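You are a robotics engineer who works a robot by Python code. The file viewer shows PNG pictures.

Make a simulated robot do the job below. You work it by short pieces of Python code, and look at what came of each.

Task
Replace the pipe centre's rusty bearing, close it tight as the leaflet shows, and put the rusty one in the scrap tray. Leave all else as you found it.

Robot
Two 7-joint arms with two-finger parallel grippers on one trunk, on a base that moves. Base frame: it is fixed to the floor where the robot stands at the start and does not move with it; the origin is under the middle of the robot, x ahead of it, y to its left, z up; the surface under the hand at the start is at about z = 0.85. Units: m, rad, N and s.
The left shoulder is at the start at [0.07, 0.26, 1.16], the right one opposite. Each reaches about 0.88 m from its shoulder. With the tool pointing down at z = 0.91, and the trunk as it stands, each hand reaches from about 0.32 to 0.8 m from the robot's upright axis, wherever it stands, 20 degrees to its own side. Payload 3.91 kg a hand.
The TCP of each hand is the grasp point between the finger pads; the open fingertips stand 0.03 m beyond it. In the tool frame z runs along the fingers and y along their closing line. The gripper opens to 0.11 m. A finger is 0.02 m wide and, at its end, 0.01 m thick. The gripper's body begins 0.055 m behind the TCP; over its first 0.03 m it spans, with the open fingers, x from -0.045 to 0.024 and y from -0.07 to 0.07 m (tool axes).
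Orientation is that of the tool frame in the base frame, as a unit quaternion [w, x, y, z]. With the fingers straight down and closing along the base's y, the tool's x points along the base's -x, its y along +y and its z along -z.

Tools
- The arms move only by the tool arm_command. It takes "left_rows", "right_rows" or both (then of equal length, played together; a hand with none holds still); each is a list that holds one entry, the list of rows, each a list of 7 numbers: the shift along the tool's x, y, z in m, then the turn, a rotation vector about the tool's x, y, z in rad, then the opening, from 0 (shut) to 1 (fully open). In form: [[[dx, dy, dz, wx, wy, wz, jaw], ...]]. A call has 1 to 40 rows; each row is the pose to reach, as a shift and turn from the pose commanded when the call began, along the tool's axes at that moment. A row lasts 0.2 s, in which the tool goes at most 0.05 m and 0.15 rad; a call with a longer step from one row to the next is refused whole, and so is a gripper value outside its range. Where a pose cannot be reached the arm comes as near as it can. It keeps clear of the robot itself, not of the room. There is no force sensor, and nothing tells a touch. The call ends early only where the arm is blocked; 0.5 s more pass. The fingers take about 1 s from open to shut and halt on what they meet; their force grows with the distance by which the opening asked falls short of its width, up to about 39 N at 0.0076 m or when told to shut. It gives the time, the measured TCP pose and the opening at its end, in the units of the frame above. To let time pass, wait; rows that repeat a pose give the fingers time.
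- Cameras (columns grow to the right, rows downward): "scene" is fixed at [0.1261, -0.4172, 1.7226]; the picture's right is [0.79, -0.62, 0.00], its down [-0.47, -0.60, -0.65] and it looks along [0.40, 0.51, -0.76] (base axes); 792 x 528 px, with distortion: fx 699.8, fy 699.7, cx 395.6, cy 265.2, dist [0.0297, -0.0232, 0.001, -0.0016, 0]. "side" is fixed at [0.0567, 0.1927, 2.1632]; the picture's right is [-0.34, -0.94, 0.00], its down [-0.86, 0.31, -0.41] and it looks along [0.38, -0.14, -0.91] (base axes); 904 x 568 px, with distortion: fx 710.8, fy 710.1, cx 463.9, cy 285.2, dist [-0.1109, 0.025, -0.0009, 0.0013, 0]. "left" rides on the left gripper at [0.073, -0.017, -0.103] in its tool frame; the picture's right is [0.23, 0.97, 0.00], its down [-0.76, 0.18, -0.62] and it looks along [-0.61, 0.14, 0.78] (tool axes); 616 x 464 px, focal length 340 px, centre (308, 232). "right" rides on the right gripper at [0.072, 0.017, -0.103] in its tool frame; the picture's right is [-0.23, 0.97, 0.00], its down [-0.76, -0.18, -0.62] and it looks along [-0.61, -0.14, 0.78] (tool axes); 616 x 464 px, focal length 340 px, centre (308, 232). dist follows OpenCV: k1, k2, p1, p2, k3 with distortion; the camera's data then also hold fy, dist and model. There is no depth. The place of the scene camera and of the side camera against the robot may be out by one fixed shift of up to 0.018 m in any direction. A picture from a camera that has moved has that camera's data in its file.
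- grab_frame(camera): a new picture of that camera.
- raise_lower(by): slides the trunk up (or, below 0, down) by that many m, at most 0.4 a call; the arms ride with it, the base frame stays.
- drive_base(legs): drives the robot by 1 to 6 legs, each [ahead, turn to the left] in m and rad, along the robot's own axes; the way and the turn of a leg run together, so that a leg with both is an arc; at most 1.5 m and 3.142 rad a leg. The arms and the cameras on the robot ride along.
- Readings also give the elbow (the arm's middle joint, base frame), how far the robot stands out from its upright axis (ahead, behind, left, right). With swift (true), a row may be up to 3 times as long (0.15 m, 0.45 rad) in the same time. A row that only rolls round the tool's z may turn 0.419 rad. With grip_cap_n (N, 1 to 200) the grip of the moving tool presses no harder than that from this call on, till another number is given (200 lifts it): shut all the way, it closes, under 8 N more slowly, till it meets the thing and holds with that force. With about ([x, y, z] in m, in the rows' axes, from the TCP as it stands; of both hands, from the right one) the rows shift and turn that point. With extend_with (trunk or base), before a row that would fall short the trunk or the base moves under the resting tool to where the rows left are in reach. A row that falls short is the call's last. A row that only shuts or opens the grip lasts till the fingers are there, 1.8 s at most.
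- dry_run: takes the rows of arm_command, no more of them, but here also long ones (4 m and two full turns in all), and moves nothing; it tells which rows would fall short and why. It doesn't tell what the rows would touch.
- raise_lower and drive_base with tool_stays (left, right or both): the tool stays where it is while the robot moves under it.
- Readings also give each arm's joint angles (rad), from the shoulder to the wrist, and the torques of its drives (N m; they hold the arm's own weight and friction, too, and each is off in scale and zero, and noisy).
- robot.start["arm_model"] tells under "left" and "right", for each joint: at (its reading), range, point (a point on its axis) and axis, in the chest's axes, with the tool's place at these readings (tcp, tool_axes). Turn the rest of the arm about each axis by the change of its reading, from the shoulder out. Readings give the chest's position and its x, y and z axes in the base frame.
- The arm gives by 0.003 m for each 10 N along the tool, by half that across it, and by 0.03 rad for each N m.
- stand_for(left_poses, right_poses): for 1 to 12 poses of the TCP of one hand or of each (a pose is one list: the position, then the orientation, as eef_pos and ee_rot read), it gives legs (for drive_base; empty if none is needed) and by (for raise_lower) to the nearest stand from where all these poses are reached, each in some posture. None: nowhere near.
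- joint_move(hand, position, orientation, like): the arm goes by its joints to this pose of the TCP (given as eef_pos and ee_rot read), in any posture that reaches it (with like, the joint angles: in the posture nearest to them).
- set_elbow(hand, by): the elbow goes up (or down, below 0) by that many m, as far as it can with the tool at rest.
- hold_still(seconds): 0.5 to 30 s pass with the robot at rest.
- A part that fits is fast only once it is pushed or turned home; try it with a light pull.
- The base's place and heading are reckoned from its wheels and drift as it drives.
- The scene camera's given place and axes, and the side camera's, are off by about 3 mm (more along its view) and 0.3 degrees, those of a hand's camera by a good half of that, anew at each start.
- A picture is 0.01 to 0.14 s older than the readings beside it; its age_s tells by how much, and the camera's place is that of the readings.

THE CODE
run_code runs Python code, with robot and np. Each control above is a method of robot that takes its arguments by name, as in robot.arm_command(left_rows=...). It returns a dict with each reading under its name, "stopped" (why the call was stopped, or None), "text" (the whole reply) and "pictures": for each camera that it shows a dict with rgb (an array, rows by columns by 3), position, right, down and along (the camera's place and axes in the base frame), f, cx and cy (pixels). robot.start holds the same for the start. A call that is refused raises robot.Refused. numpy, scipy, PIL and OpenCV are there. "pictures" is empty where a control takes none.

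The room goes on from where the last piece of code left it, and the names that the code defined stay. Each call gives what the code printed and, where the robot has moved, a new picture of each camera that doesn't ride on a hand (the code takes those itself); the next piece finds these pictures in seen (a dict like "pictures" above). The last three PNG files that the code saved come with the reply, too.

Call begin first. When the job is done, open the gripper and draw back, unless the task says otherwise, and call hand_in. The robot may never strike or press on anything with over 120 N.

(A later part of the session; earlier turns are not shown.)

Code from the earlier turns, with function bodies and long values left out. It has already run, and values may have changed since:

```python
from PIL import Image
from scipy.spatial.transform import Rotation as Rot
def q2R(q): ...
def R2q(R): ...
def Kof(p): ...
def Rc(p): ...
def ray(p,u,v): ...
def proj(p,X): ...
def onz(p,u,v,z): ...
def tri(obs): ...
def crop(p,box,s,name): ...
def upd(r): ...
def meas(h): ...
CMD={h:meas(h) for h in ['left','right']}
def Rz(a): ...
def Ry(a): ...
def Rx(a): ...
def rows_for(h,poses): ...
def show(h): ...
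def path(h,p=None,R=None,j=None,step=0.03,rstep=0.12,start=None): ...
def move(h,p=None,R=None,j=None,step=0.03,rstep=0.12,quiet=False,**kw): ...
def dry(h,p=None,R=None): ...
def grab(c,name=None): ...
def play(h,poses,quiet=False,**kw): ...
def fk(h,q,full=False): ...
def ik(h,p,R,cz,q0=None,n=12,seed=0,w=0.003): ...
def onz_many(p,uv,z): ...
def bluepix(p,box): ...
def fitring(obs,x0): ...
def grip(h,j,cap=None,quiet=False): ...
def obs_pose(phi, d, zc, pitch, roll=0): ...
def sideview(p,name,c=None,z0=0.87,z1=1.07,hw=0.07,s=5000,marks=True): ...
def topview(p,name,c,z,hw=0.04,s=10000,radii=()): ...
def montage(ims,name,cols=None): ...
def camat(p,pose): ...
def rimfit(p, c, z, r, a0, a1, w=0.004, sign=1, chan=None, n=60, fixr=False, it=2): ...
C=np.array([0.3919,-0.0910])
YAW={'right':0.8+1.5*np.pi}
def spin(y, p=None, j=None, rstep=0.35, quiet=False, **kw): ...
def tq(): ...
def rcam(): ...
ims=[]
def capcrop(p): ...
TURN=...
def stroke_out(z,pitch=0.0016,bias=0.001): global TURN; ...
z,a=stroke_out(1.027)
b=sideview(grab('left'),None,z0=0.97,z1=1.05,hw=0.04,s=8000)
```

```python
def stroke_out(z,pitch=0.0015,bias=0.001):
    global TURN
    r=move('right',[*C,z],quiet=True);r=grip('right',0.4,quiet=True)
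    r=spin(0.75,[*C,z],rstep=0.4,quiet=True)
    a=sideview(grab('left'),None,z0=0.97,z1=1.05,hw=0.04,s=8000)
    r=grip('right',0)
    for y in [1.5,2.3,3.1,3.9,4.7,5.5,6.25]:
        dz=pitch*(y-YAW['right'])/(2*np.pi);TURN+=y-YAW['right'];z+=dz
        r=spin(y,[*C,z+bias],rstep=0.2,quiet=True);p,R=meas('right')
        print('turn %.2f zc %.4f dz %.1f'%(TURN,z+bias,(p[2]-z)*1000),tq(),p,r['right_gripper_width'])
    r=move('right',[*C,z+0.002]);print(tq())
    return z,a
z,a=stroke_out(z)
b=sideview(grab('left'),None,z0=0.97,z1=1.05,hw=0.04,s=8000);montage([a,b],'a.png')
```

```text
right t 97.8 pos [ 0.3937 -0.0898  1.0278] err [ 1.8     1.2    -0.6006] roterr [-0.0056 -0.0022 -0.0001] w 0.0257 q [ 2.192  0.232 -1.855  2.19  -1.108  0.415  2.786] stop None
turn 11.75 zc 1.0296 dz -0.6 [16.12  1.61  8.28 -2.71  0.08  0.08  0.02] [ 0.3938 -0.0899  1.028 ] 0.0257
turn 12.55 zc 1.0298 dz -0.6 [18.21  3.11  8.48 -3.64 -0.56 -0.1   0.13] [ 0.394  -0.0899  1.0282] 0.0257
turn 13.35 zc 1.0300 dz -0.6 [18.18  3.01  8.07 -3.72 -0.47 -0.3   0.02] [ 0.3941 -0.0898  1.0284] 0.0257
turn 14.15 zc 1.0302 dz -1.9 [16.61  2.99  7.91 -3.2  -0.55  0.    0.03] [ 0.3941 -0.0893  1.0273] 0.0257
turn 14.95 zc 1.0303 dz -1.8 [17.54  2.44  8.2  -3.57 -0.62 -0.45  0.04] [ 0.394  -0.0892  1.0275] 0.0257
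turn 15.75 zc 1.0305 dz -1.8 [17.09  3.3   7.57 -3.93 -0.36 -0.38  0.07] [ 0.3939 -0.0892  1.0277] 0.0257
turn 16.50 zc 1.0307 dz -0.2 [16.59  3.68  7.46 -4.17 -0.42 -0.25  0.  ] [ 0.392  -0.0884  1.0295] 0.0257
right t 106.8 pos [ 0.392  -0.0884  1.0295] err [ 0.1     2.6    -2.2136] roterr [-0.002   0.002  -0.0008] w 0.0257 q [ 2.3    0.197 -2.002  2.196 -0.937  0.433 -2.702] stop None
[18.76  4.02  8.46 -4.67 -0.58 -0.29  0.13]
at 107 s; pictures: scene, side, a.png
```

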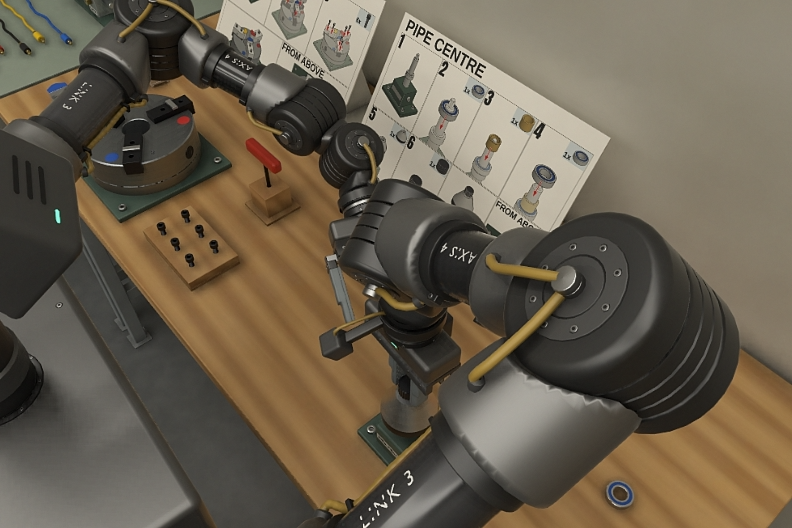

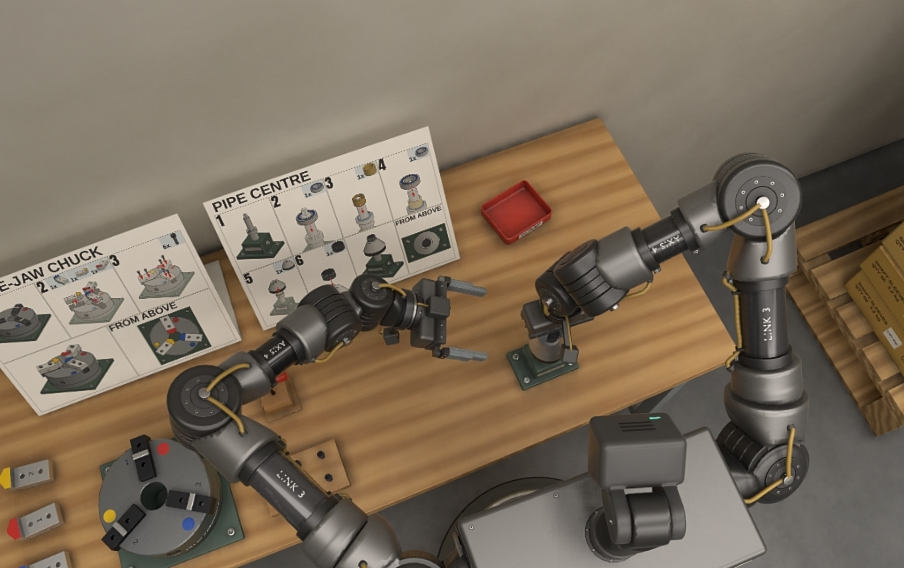

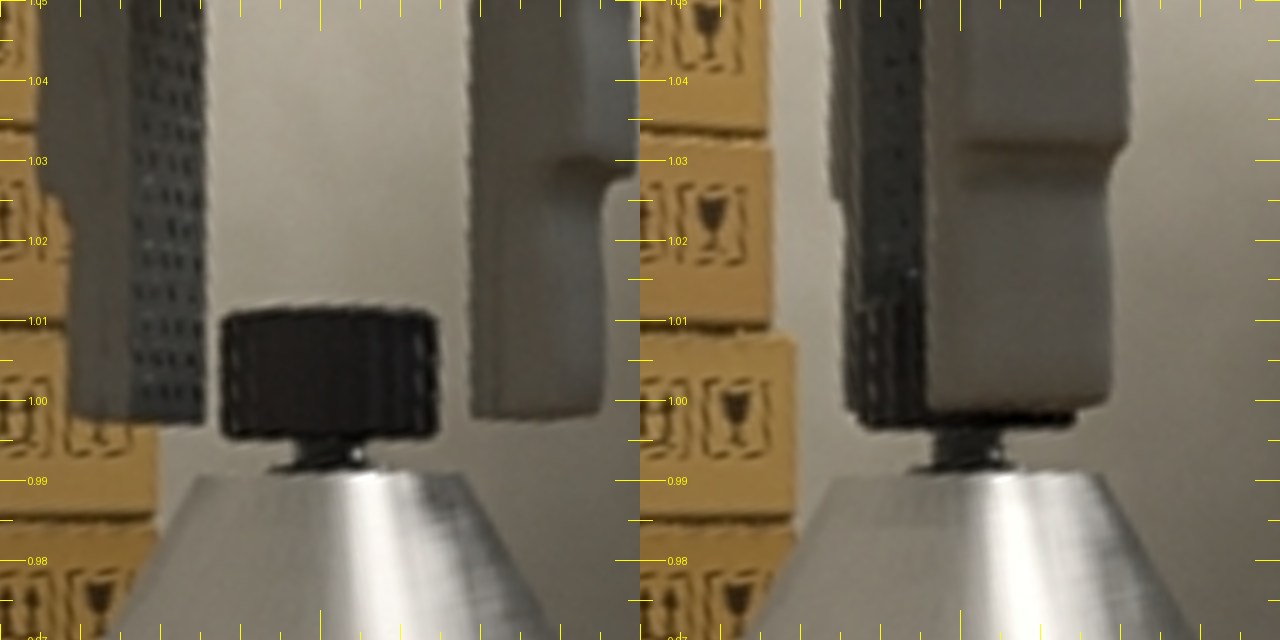

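```python
z,a=stroke_out(z)
b=sideview(grab('left'),None,z0=0.97,z1=1.05,hw=0.04,s=8000);montage([a,b],'a.png')
```

```text
right t 113.5 pos [ 0.3938 -0.0886  1.0296] err [ 1.9     2.4    -0.1136] roterr [-0.0026  0.0011  0.0017] w 0.026 q [ 2.197  0.234 -1.854  2.19  -1.108  0.421  2.784] stop None
turn 17.25 zc 1.0309 dz -0.1 [15.85  1.8   6.93 -2.52 -0.74  0.35  0.08] [ 0.3936 -0.0885  1.0298] 0.026
turn 18.05 zc 1.0311 dz -0.1 [15.66  3.    6.71 -2.04 -0.74  0.31  0.04] [ 0.3933 -0.0887  1.03  ] 0.026
turn 18.85 zc 1.0313 dz -0.1 [16.03  2.54  7.46 -2.33 -0.75  0.04  0.02] [ 0.3933 -0.0889  1.0302] 0.026
turn 19.65 zc 1.0315 dz -0.6 [16.26  2.17  7.45 -3.33 -0.29 -0.15  0.15] [ 0.3928 -0.09    1.0299] 0.026
turn 20.45 zc 1.0317 dz -0.6 [17.73  2.48  7.8  -3.87 -0.57 -0.4   0.01] [ 0.393  -0.0901  1.0301] 0.026
turn 21.25 zc 1.0318 dz -0.5 [16.76  3.59  8.15 -3.98 -0.23 -0.21  0.04] [ 0.3932 -0.0899  1.0303] 0.026
turn 22.00 zc 1.0320 dz -0.9 [16.38  2.59  7.33 -4.38 -0.5  -0.03 -0.01] [ 0.3933 -0.0903  1.0301] 0.026
right t 122.1 pos [ 0.3933 -0.0903  1.03  ] err [ 1.4     0.7    -3.0266] roterr [0.     0.002  0.0012] w 0.026 q [ 2.307  0.197 -2.005  2.192 -0.932  0.438 -2.704] stop None
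[17.54  2.88  7.4  -4.16 -0.53 -0.23  0.12]
at 122 s; pictures: scene, side, a.png
```

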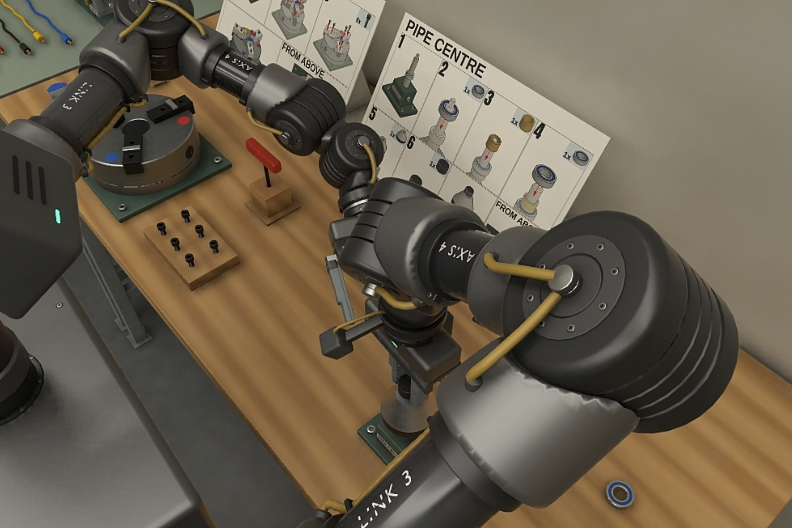

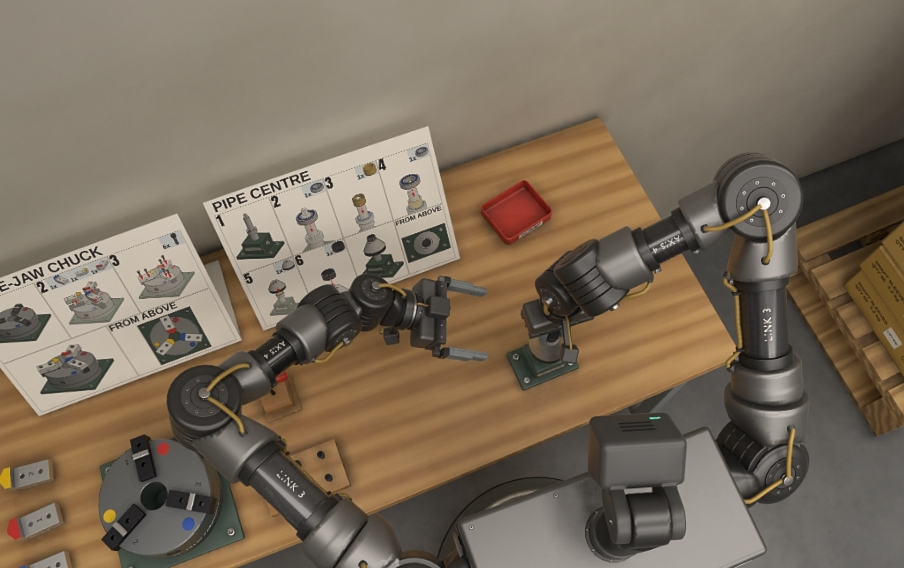

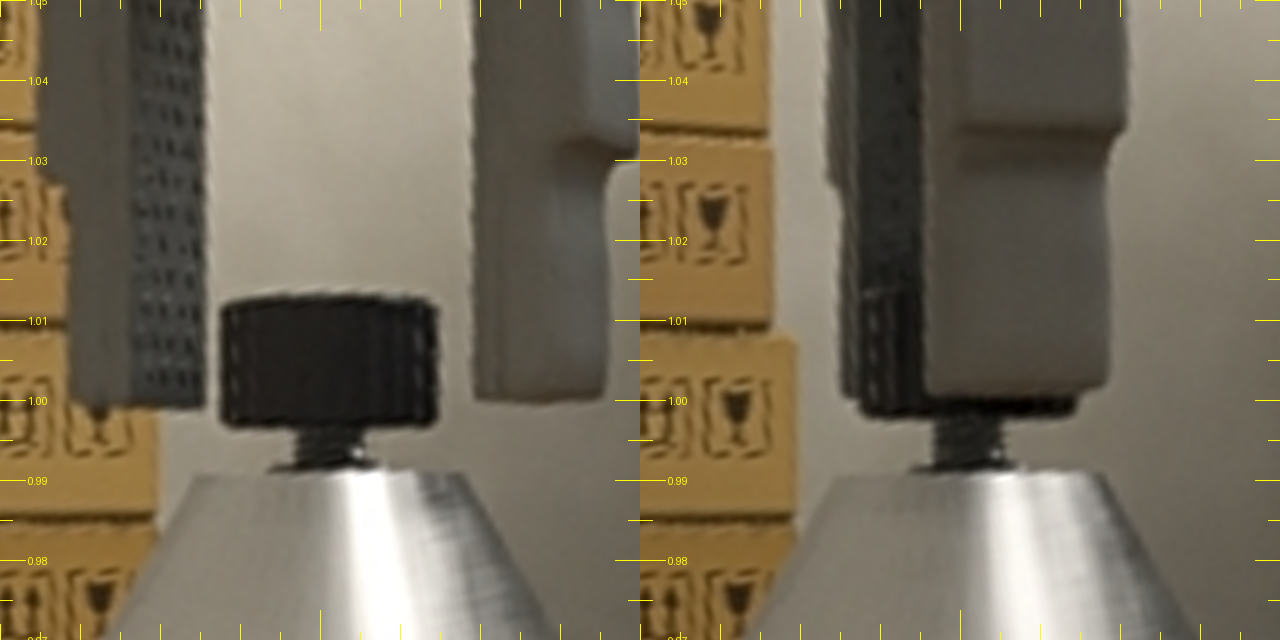

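```python
z,a=stroke_out(z-0.0003)
b=sideview(grab('left'),None,z0=0.97,z1=1.05,hw=0.04,s=8000);montage([a,b],'a.png')
```

```text
right t 129.1 pos [ 0.3928 -0.0902  1.031 ] err [0.9    0.8    0.2734] roterr [-0.0026  0.0011 -0.0009] w 0.0257 q [ 2.199  0.232 -1.857  2.19  -1.105  0.422  2.787] stop None
turn 22.75 zc 1.0319 dz 0.3 [16.32  1.22  8.2  -2.42  0.14  0.18 -0.02] [ 0.3931 -0.0903  1.0312] 0.0257
turn 23.55 zc 1.0321 dz 0.9 [16.13  0.99  8.05 -2.78  0.23  0.17  0.04] [ 0.3946 -0.0909  1.032 ] 0.0257
turn 24.35 zc 1.0323 dz 0.9 [16.3   1.39  7.94 -2.43 -0.09  0.76  0.06] [ 0.3948 -0.0906  1.0322] 0.0257
turn 25.15 zc 1.0325 dz -0.4 [15.5   2.88  7.37 -1.92 -0.61  0.33  0.01] [ 0.3932 -0.0893  1.0311] 0.0257
turn 25.95 zc 1.0327 dz -1.0 [15.05  2.46  6.31 -2.36 -0.38  0.38  0.07] [ 0.3931 -0.0894  1.0307] 0.0257
turn 26.75 zc 1.0329 dz 1.6 [15.03  1.94  7.08 -3.19 -0.32  0.12  0.1 ] [ 0.3935 -0.0887  1.0335] 0.0257
turn 27.50 zc 1.0330 dz 0.7 [14.64  1.89  6.67 -2.74 -0.33  0.03  0.03] [ 0.3933 -0.0909  1.0327] 0.0257
right t 137.8 pos [ 0.3937 -0.0893  1.0339] err [ 1.8     1.7    -0.1396] roterr [-0.004  -0.0019 -0.0008] w 0.0257 q [ 2.316  0.197 -2.007  2.194 -0.927  0.445 -2.705] stop None
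[15.16  2.79  6.72 -2.79 -0.29  0.14  0.05]
at 138 s; pictures: scene, side, a.png
```

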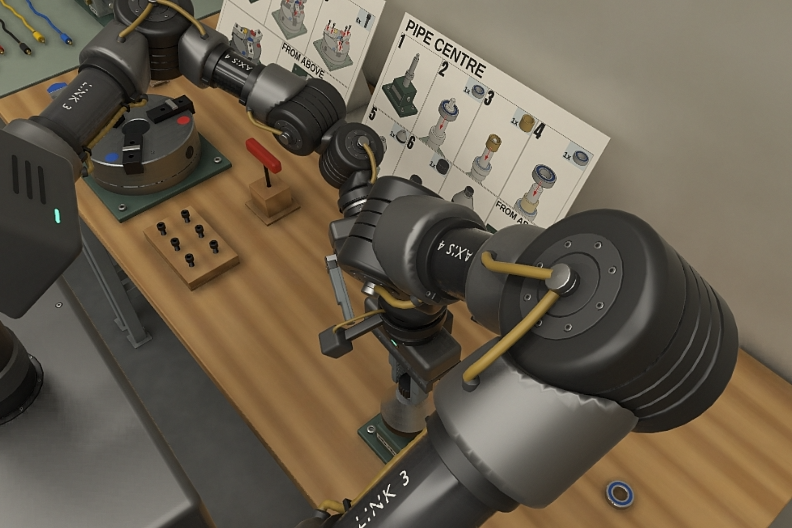

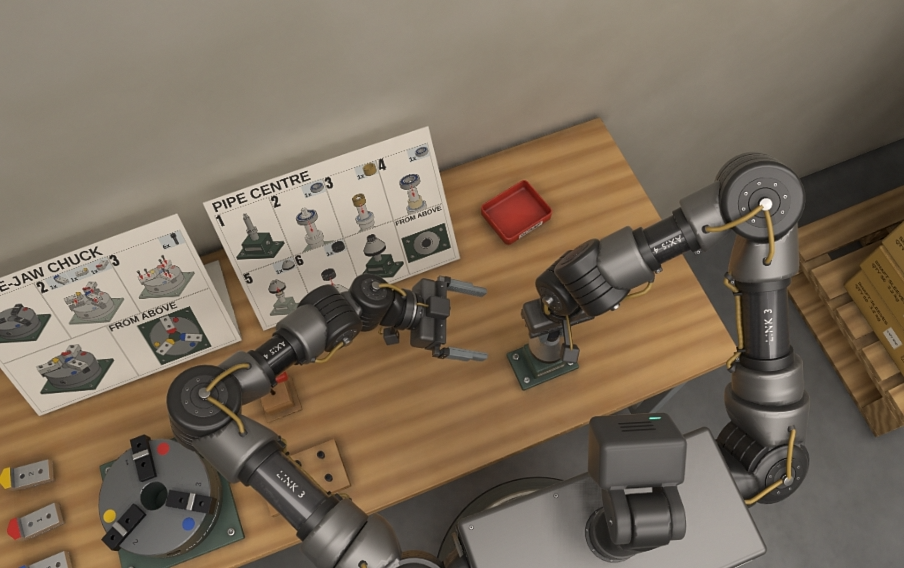

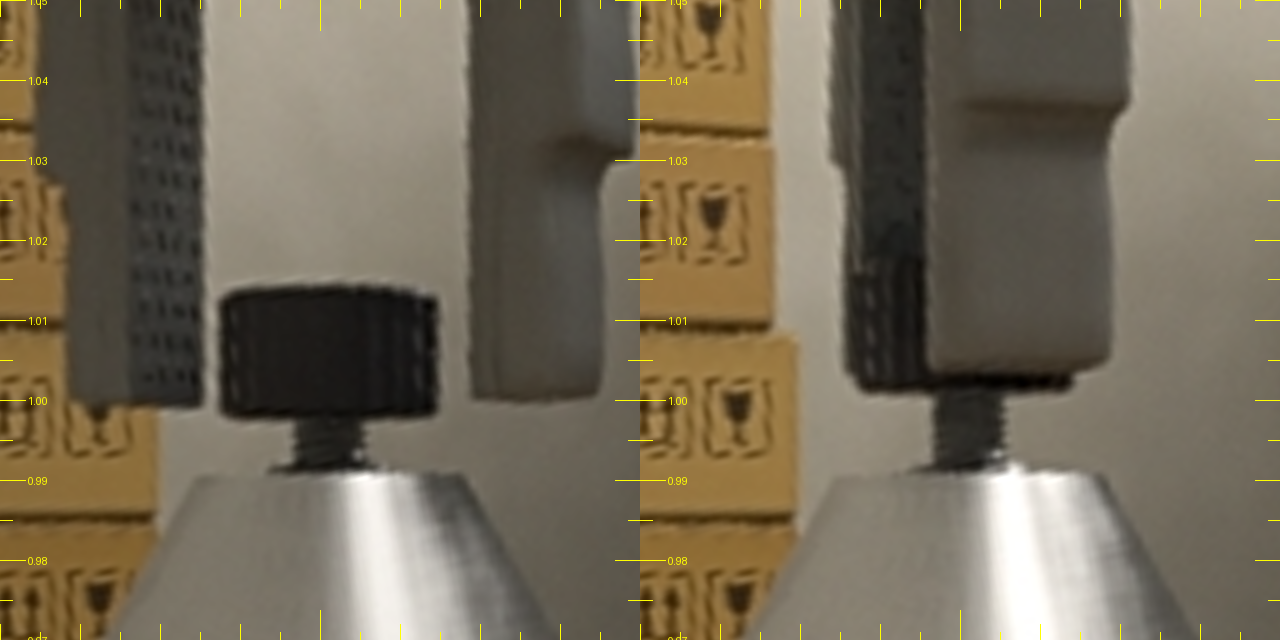

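```python
r=move('right',[*C,1.040],step=0.003);print(tq())
r=move('right',[*C,1.065],step=0.01)
sideview(grab('left'),'a.png',z0=0.97,z1=1.05,hw=0.04,s=10000)
r=spin(1.0,rstep=0.35)
PCAP=np.array([0.56,-0.20])
r=move('right',[*PCAP,1.05]);r=move('right',[*PCAP,0.895])
def down_until(xy,z0,z1,dz=0.001,thr=1.6,verbose=True):
    r=move('right',[*xy,z0],step=0.005,quiet=True);base=[tq()[0]];z=z0
    while z>z1+1e-6:
        z=max(z1,z-dz);r=move('right',[*xy,z],quiet=True);p=meas('right')[0];t=tq()
        if verbose:print('zc %.4f'%z,'err',(p-CMD['right'][0])*1000,t)
        if t[0]<np.median(base)-thr: return z,True
        base.append(t[0])
    return z,False
print(down_until(PCAP,0.889,0.881))
```

```text
right t 138.7 pos [ 0.3941 -0.091   1.0388] err [ 2.2  0.  -1.2] roterr [-0.0021 -0.004  -0.0008] w 0.0257 q [ 2.328  0.201 -2.     2.19  -0.932  0.461 -2.707] stop None
[14.    2.36  6.46 -3.37 -0.31  0.15 -0.03]
right t 139.5 pos [ 0.3924 -0.0889  1.0641] err [ 0.5  2.1 -0.9] roterr [-0.002  -0.002  -0.0008] w 0.0257 q [ 2.374  0.216 -1.974  2.169 -0.948  0.531 -2.721] stop None
right t 143.7 pos [ 0.3932 -0.0896  1.0635] err [ 1.3  1.4 -1.5] roterr [-0.0008 -0.0027  0.0016] w 0.0257 q [ 2.241  0.258 -1.785  2.164 -1.164  0.513  2.506] stop None
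right t 145.7 pos [ 0.5623 -0.1979  1.0507] err [2.3 2.1 0.7] roterr [-0.0008 -0.0027  0.0016] w 0.0257 q [ 2.176  0.335 -2.122  1.592 -1.23   0.559  1.759] stop None
right t 147.5 pos [ 0.5619 -0.1976  0.8944] err [ 1.9  2.4 -0.6] roterr [-0.0008 -0.0027  0.0016] w 0.0257 q [ 1.901  0.344 -2.185  1.628 -1.056  0.281  1.826] stop None
zc 0.8880 err [ 2.2  2.  -0.3] [21.12  0.59  7.76 -1.65 -0.19  0.04  0.02]
zc 0.8870 err [2.3 1.8 0.3] [21.21 -0.99  7.91 -1.94 -0.21  0.09  0.01]
zc 0.8860 err [ 1.2  0.5 -0.1] [21.22 -0.52  8.02 -2.32 -0.18  0.04  0.07]
zc 0.8850 err [0.3 1.5 0.2] [20.96 -0.68  7.65 -2.   -0.19  0.02  0.  ]
zc 0.8840 err [0.5 1.4 0.8] [21.07 -0.57  7.54 -1.83 -0.18  0.03  0.01]
zc 0.8830 err [1.5 0.1 0.1] [21.25 -0.29  7.74 -1.55 -0.23 -0.03 -0.01]
zc 0.8820 err [1.7 0.1 0.7] [20.99 -0.92  7.67 -1.64 -0.19  0.    0.02]
zc 0.8810 err [1.5 1.  1.3] [19.41 -0.93  6.91 -1.93 -0.2   0.09 -0.01]
(0.881, True)
at 152 s; pictures: scene, side, a.png
```

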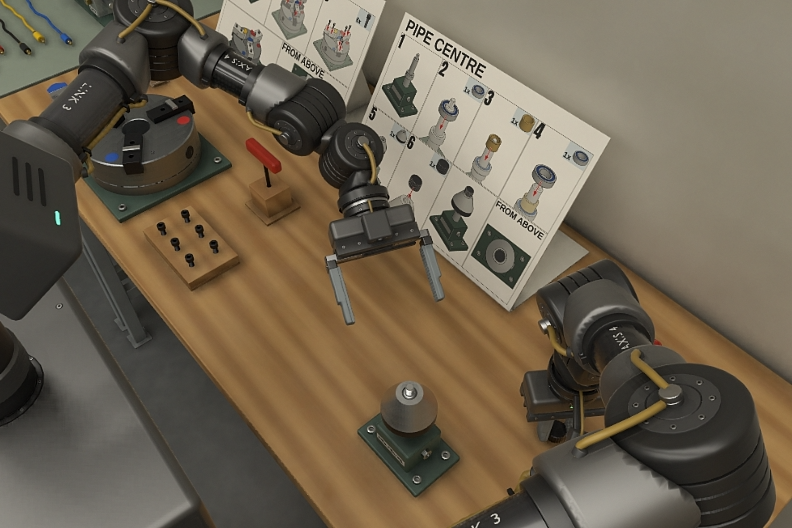

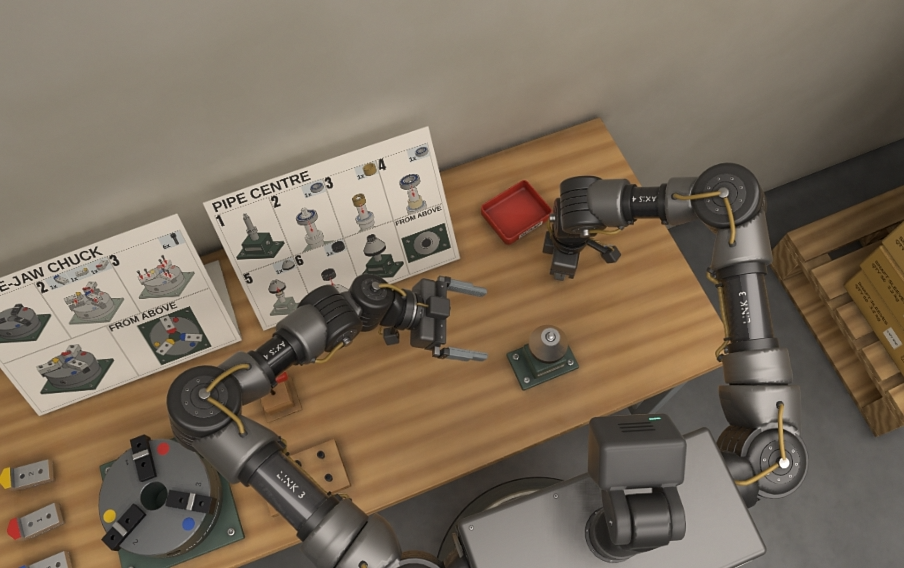

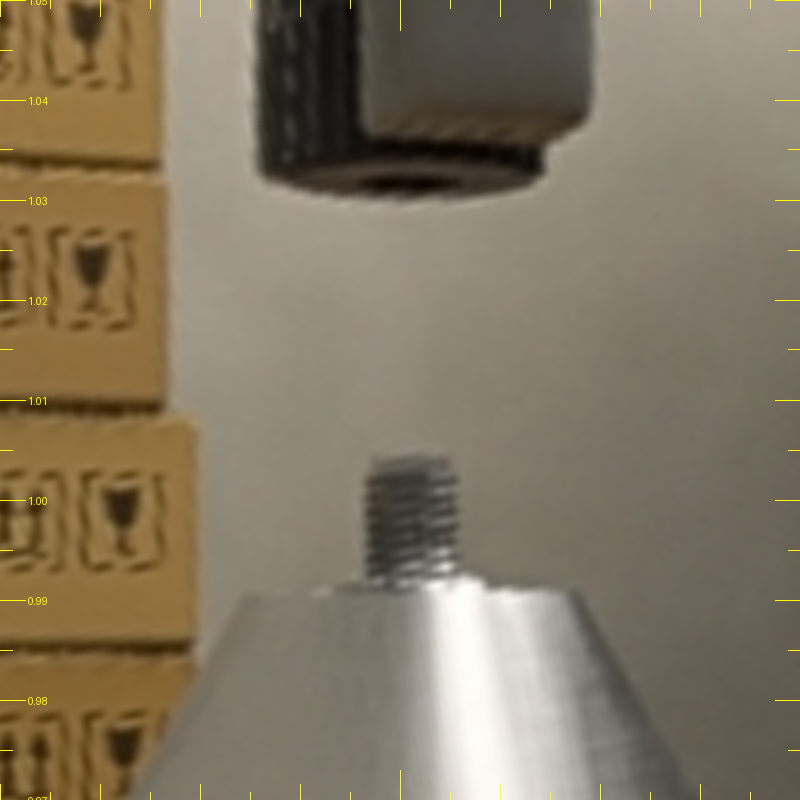

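```python
r=move('right',[*PCAP,0.882]);CAPIN=grab('right')
r=grip('right',0.42);g=grab('right')
montage([capcrop(CAPIN),capcrop(g)],'b.png')
r=move('right',[*PCAP,0.91],step=0.015);r=move('right',[*PCAP,1.06])
r=spin(1.2,[*PCAP,1.06],j=0.85,rstep=0.14)
r=move('right',[*C,1.06])
r=move('right',[*C,0.9775],step=0.015)
sideview(grab('left'),'a.png',z0=0.90,z1=1.05)
grab('right','c.png');
```

```text
right t 152.5 pos [ 0.5615 -0.199   0.8823] err [1.5 1.  0.3] roterr [-0.0035 -0.0019  0.0033] w 0.0257 q [ 1.874  0.342 -2.187  1.621 -1.049  0.26   1.824] stop None
right t 153.5 pos [ 0.5616 -0.1989  0.882 ] err [1.6 1.1 0. ] roterr [-0.0018 -0.001   0.0033] w 0.0468 q [ 1.874  0.342 -2.187  1.621 -1.049  0.26   1.822] stop None
right t 154.3 pos [ 0.5612 -0.1987  0.9094] err [ 1.2  1.3 -0.6] roterr [-0.0026 -0.0037  0.0033] w 0.0468 q [ 1.923  0.351 -2.164  1.634 -1.086  0.3    1.822] stop None
right t 155.8 pos [ 0.5615 -0.1981  1.0592] err [ 1.5  1.9 -0.8] roterr [-0.0008 -0.0027  0.0033] w 0.0468 q [ 2.199  0.33  -2.129  1.587 -1.236  0.583  1.751] stop None
right t 156.5 pos [ 0.5624 -0.1991  1.0607] err [2.4 0.9 0.7] roterr [0.    0.    0.001] w 0.0939 q [ 2.208  0.323 -2.15   1.585 -1.215  0.595  1.555] stop None
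right t 158.4 pos [ 0.3923 -0.089   1.0598] err [ 0.4  2.  -0.2] roterr [-0.0033 -0.0023  0.001 ] w 0.0939 q [ 2.253  0.251 -1.817  2.168 -1.131  0.503  2.314] stop None
right t 160.1 pos [ 0.3927 -0.09    0.9769] err [ 0.8  1.  -0.6] roterr [-0.0028  0.0005  0.001 ] w 0.0939 q [ 2.086  0.206 -1.908  2.208 -1.094  0.276  2.347] stop None
at 160 s; pictures: scene, side, b.png, a.png, c.png
```

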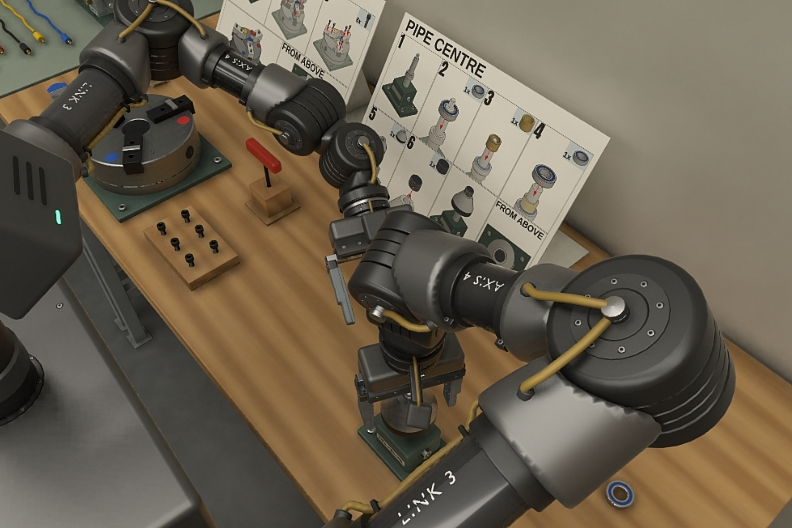

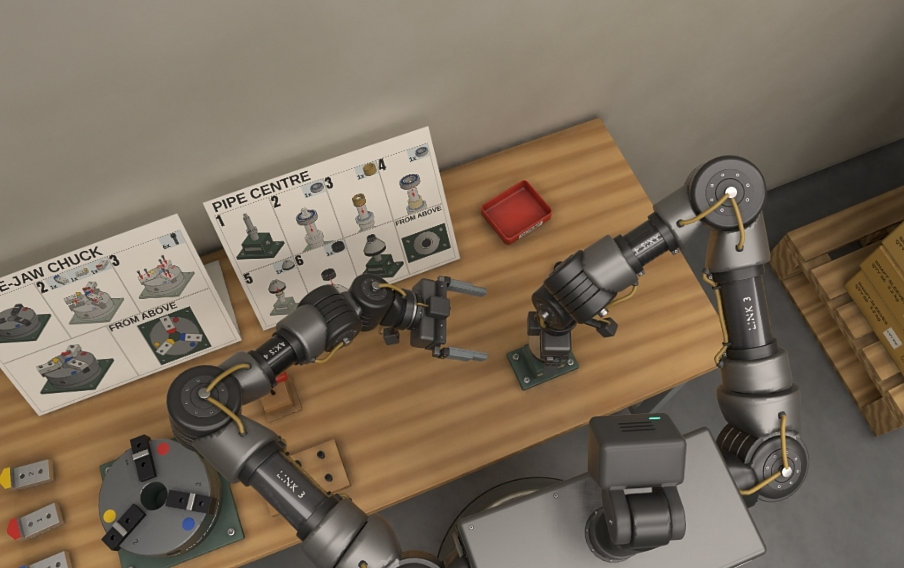

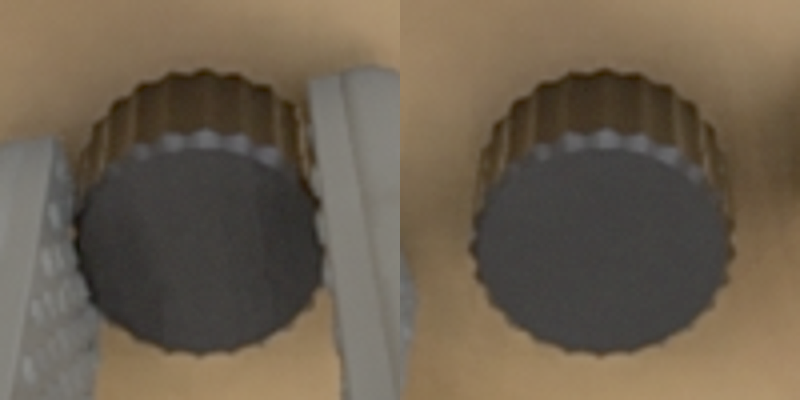

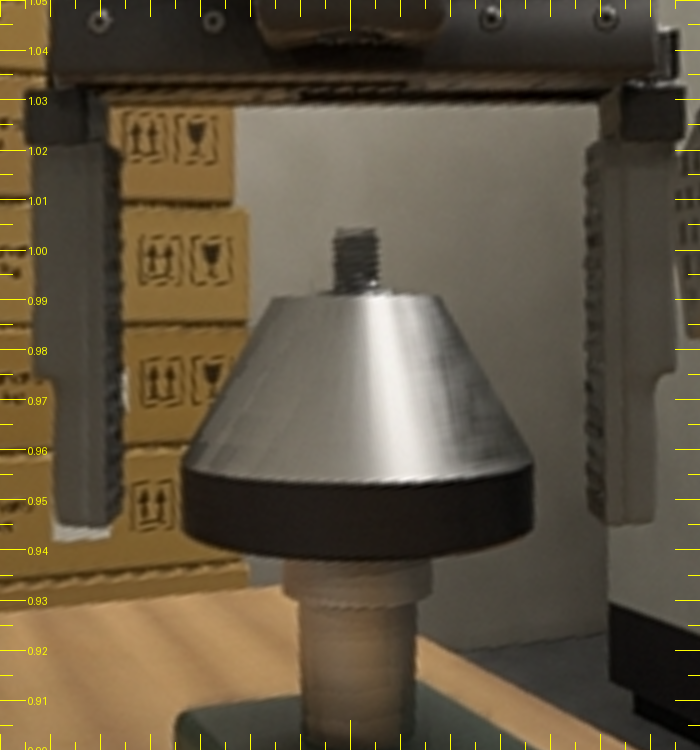

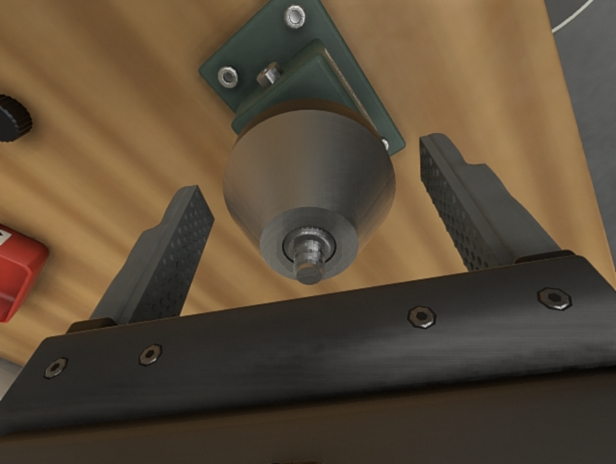

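```python
print(tq())
r=grip('right',0,cap=200);print(tq());CONEIN0=grab('right')
ims=[]
for zz in [0.980,0.984,0.992,1.005,1.02]:
    r=move('right',[*C,zz],step=0.003);print(tq())
    if meas('right')[0][2]<zz-0.006: break
sideview(grab('left'),'a.png',z0=0.90,z1=1.05)
```

```text
[16.23  1.26  7.28 -1.4  -0.23 -0.02  0.1 ]
right t 161.2 pos [ 0.3925 -0.0901  0.9774] err [ 0.6  0.9 -0.1] roterr [-0.0023  0.0033  0.0026] w 0.0692 q [ 2.086  0.208 -1.906  2.206 -1.096  0.279  2.346] stop None
[15.9   1.66  7.36 -1.8  -0.28 -0.07  0.06]
right t 161.8 pos [ 0.3933 -0.0901  0.9776] err [ 1.4  0.9 -2.4] roterr [-0.0006  0.0044  0.0026] w 0.0692 q [ 2.087  0.208 -1.906  2.206 -1.096  0.283  2.346] stop None
[18.69  2.33  8.39 -2.52 -0.31  0.11  0.03]
right t 162.5 pos [ 0.3925 -0.0893  0.9818] err [ 0.6  1.7 -2.2] roterr [-0.0023  0.0033  0.0026] w 0.0692 q [ 2.093  0.211 -1.901  2.21  -1.098  0.291  2.347] stop None
[18.46  2.58  8.76 -2.51 -0.28  0.18 -0.04]
right t 163.6 pos [ 0.3919 -0.0904  0.9912] err [ 0.   0.6 -0.8] roterr [-0.0023  0.0033  0.0026] w 0.0692 q [ 2.114  0.216 -1.885  2.208 -1.103  0.319  2.346] stop None
[17.73  1.96  8.7  -3.08 -0.36  0.14 -0.05]
right t 165.0 pos [ 0.392  -0.0907  1.0028] err [ 0.1  0.3 -2.2] roterr [-0.0023  0.0033  0.0026] w 0.0692 q [ 2.138  0.225 -1.868  2.204 -1.112  0.353  2.344] stop None
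[18.17  2.74  8.45 -3.02 -0.27 -0.01  0.1 ]
right t 166.3 pos [ 0.3927 -0.0906  1.0203] err [0.8 0.4 0.3] roterr [-0.0023  0.0033  0.0026] w 0.0692 q [ 2.168  0.232 -1.848  2.196 -1.121  0.396  2.337] stop None
[17.57  2.6   8.7  -3.39 -0.29  0.12  0.03]
at 166 s; pictures: scene, side, a.png
```

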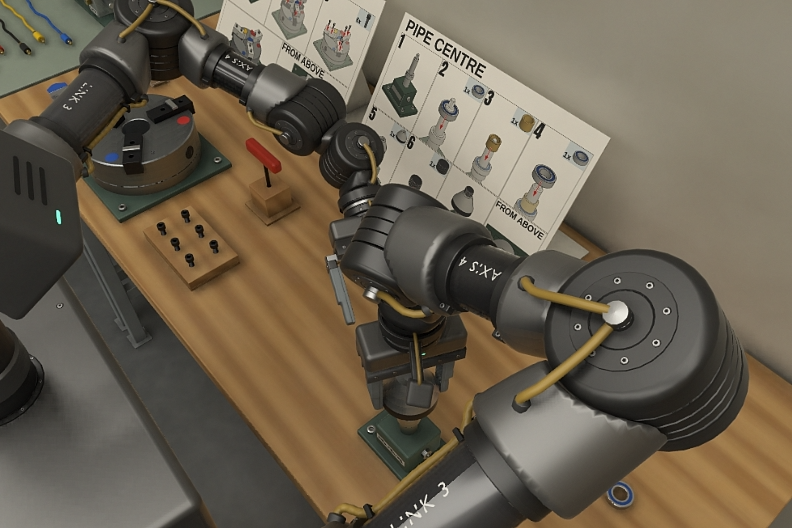

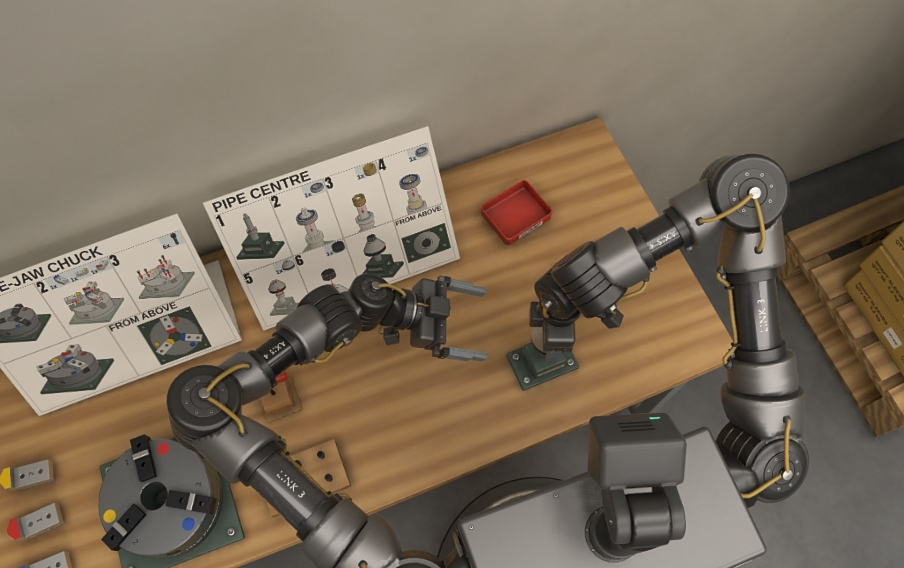

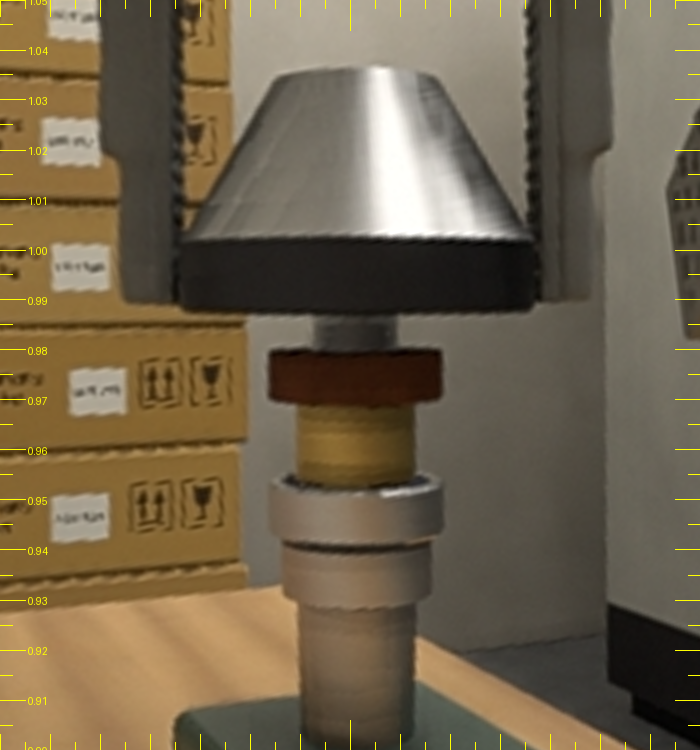

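```python
r=move('right',[*C,1.06],step=0.006);CONEIN=grab('right')
L1=grab('left');sideview(L1,'a.png',z0=0.92,z1=1.04,hw=0.05,s=9000)
PCONE=np.array([0.43,-0.25])
r=move('right',[*PCONE,1.06],step=0.02);r=move('right',[*PCONE,0.895],step=0.02)
print(down_until(PCONE,0.887,0.879,thr=2.5))
```

```text
right t 168.0 pos [ 0.3933 -0.0906  1.0582] err [ 1.4  0.4 -1.8] roterr [-0.0023  0.0033  0.0026] w 0.0692 q [ 2.246  0.251 -1.815  2.166 -1.134  0.504  2.311] stop None
right t 170.3 pos [ 0.4315 -0.2503  1.059 ] err [ 1.5 -0.3 -1. ] roterr [0.0005 0.0028 0.001 ] w 0.0692 q [ 2.3    0.632 -1.998  2.176 -1.265  0.49   1.861] stop None
right t 172.7 pos [ 0.4305 -0.2497  0.8953] err [0.5 0.3 0.3] roterr [-0.0038 -0.005   0.001 ] w 0.0692 q [ 1.936  0.604 -2.131  2.197 -1.122  0.044  1.887] stop None
zc 0.8860 err [ 1.3  1.4 -0.9] [18.77 -1.12  8.69 -0.3  -0.22  0.04  0.06]
zc 0.8850 err [1.2 1.8 0. ] [19.14 -0.84  8.79 -0.74 -0.27  0.21 -0.01]
zc 0.8840 err [1.2 1.7 1. ] [19.76 -1.4   8.74 -0.01 -0.3   0.06  0.05]
zc 0.8830 err [ 0.3  1.2 -1.4] [19.11 -1.03  8.86 -0.07 -0.24  0.01  0.06]
zc 0.8820 err [2.2 1.2 0. ] [19.02 -1.3   8.66 -0.14 -0.25 -0.02  0.1 ]
zc 0.8810 err [2.2 1.2 0.9] [17.68 -0.89  8.5  -0.28 -0.17 -0.2   0.02]
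zc 0.8800 err [2.3 1.1 1.8] [16.67 -1.45  7.78 -0.43 -0.13 -0.21  0.05]
zc 0.8790 err [2.3 1.1 2.8] [15.65 -1.01  7.16 -0.22  0.08 -0.16  0.07]
(0.879, True)
at 177 s; pictures: scene, side, a.png
```

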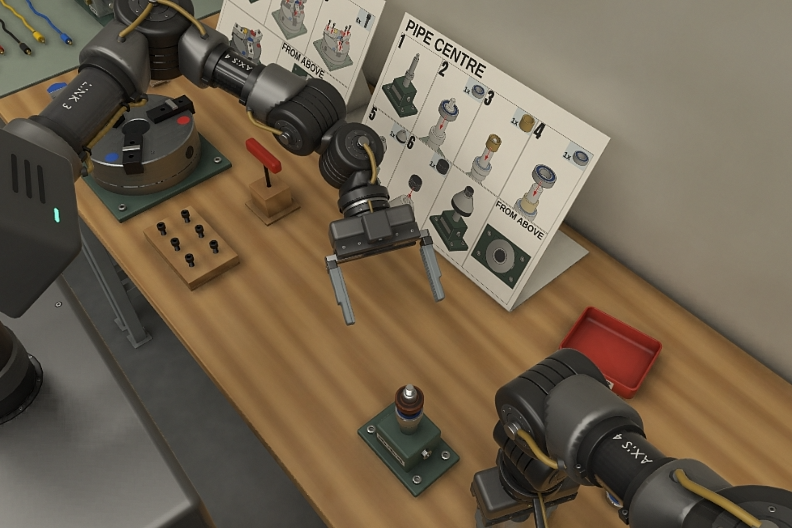

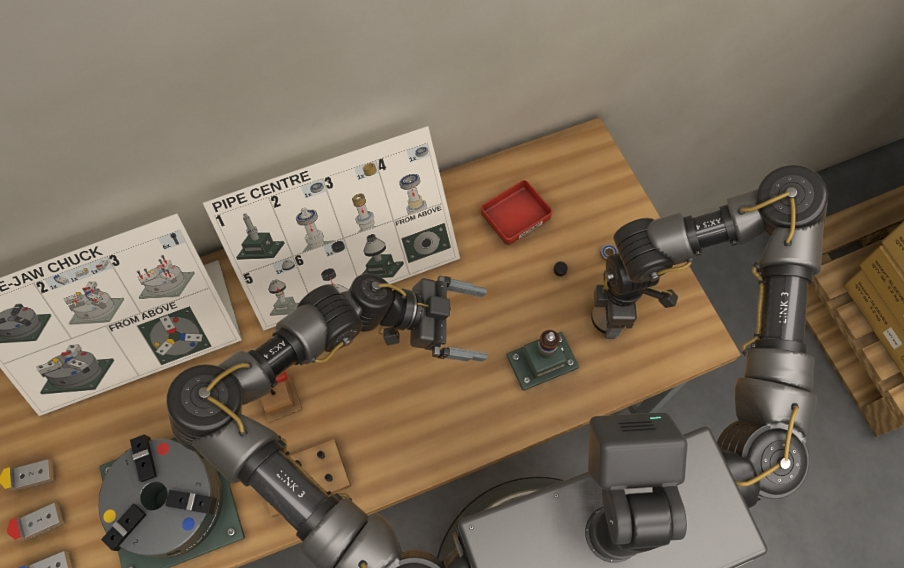

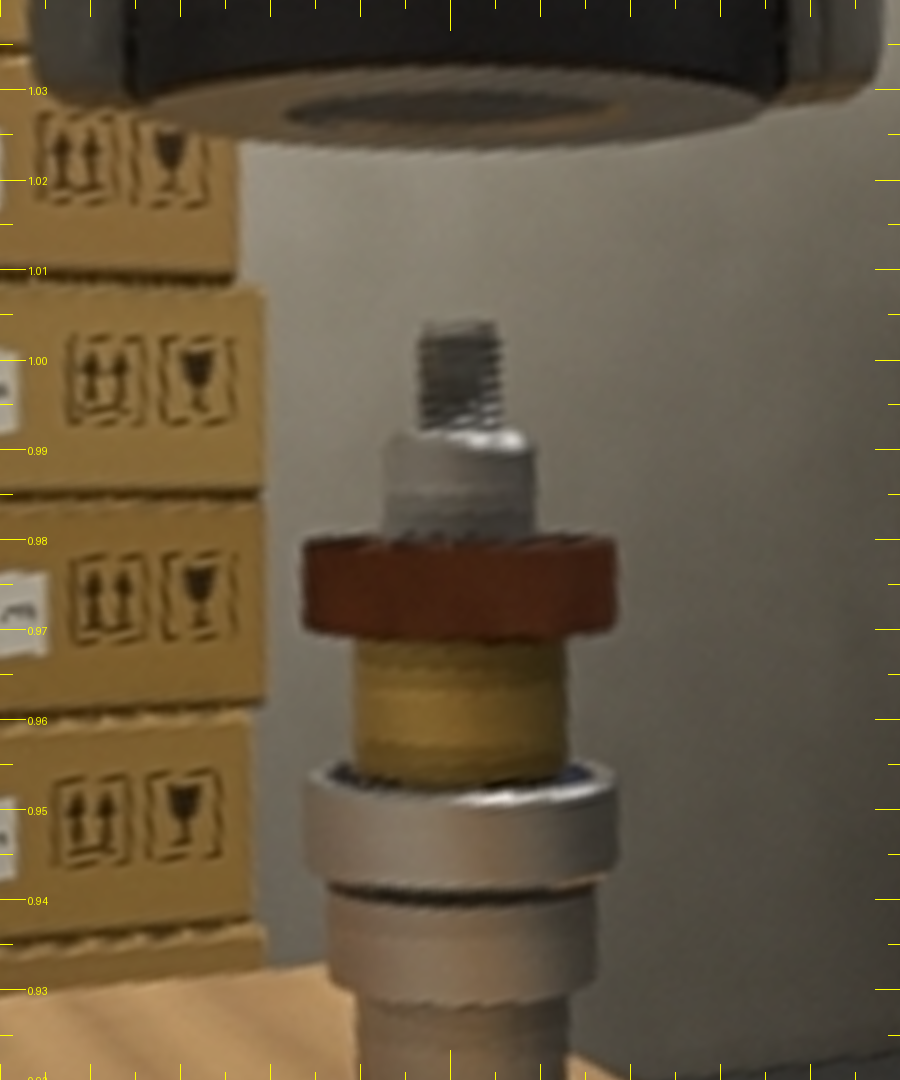

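```python
r=move('right',[*PCONE,0.881]);g0=grab('right')
r=grip('right',0.85);g1=grab('right')
cc=lambda p:Image.fromarray(p['rgb']).crop((188,90,428,300)).resize((720,630),Image.BICUBIC)
montage([cc(CONEIN0),cc(CONEIN),cc(g0),cc(g1)],'b.png',2)
r=move('right',[*PCONE,0.95],step=0.02);r=move('right',[*PCONE,1.06],j=0.55)
r=move('right',[*C,1.06]);r=move('right',[*C,1.045]);SP=rcam()
r=move('right',[*C,1.002],step=0.012)
sideview(grab('left'),'a.png',z0=0.92,z1=1.04,hw=0.05,s=8000)
RUST0=grab('right');crop(RUST0,(226,110,386,270),6,'c.png')
```

```text
right t 177.7 pos [ 0.4323 -0.2489  0.8818] err [2.3 1.1 0.8] roterr [-0.0006  0.0044  0.001 ] w 0.0692 q [ 1.901  0.6   -2.136  2.178 -1.114  0.021  1.871] stop None
right t 178.7 pos [ 0.4328 -0.247   0.8814] err [2.8 3.  0.4] roterr [-0.0023  0.0033  0.001 ] w 0.0931 q [ 1.897  0.6   -2.136  2.176 -1.114  0.017  1.869] stop None
right t 180.0 pos [ 0.4303 -0.249   0.9498] err [ 0.3  1.  -0.2] roterr [-0.0023  0.0033  0.001 ] w 0.0931 q [ 2.063  0.621 -2.084  2.22  -1.166  0.192  1.901] stop None
right t 181.3 pos [ 0.4309 -0.2469  1.0605] err [0.9 3.1 0.5] roterr [-0.0011  0.0017  0.001 ] w 0.0603 q [ 2.302  0.632 -1.997  2.175 -1.267  0.494  1.861] stop None
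right t 183.0 pos [ 0.3934 -0.0897  1.0602] err [1.5 1.3 0.2] roterr [-0.0023  0.0033  0.001 ] w 0.0603 q [ 2.25   0.25  -1.813  2.162 -1.134  0.51   2.313] stop None
right t 183.6 pos [ 0.3928 -0.0895  1.0435] err [ 0.9  1.5 -1.5] roterr [-0.0006  0.0044  0.001 ] w 0.0603 q [ 2.217  0.244 -1.826  2.176 -1.129  0.464  2.323] stop None
right t 184.8 pos [ 0.3933 -0.0895  1.0011] err [ 1.4  1.5 -0.9] roterr [-0.0023  0.0033  0.001 ] w 0.0603 q [ 2.138  0.222 -1.883  2.203 -1.098  0.346  2.342] stop None
at 185 s; pictures: scene, side, b.png, a.png, c.png
```

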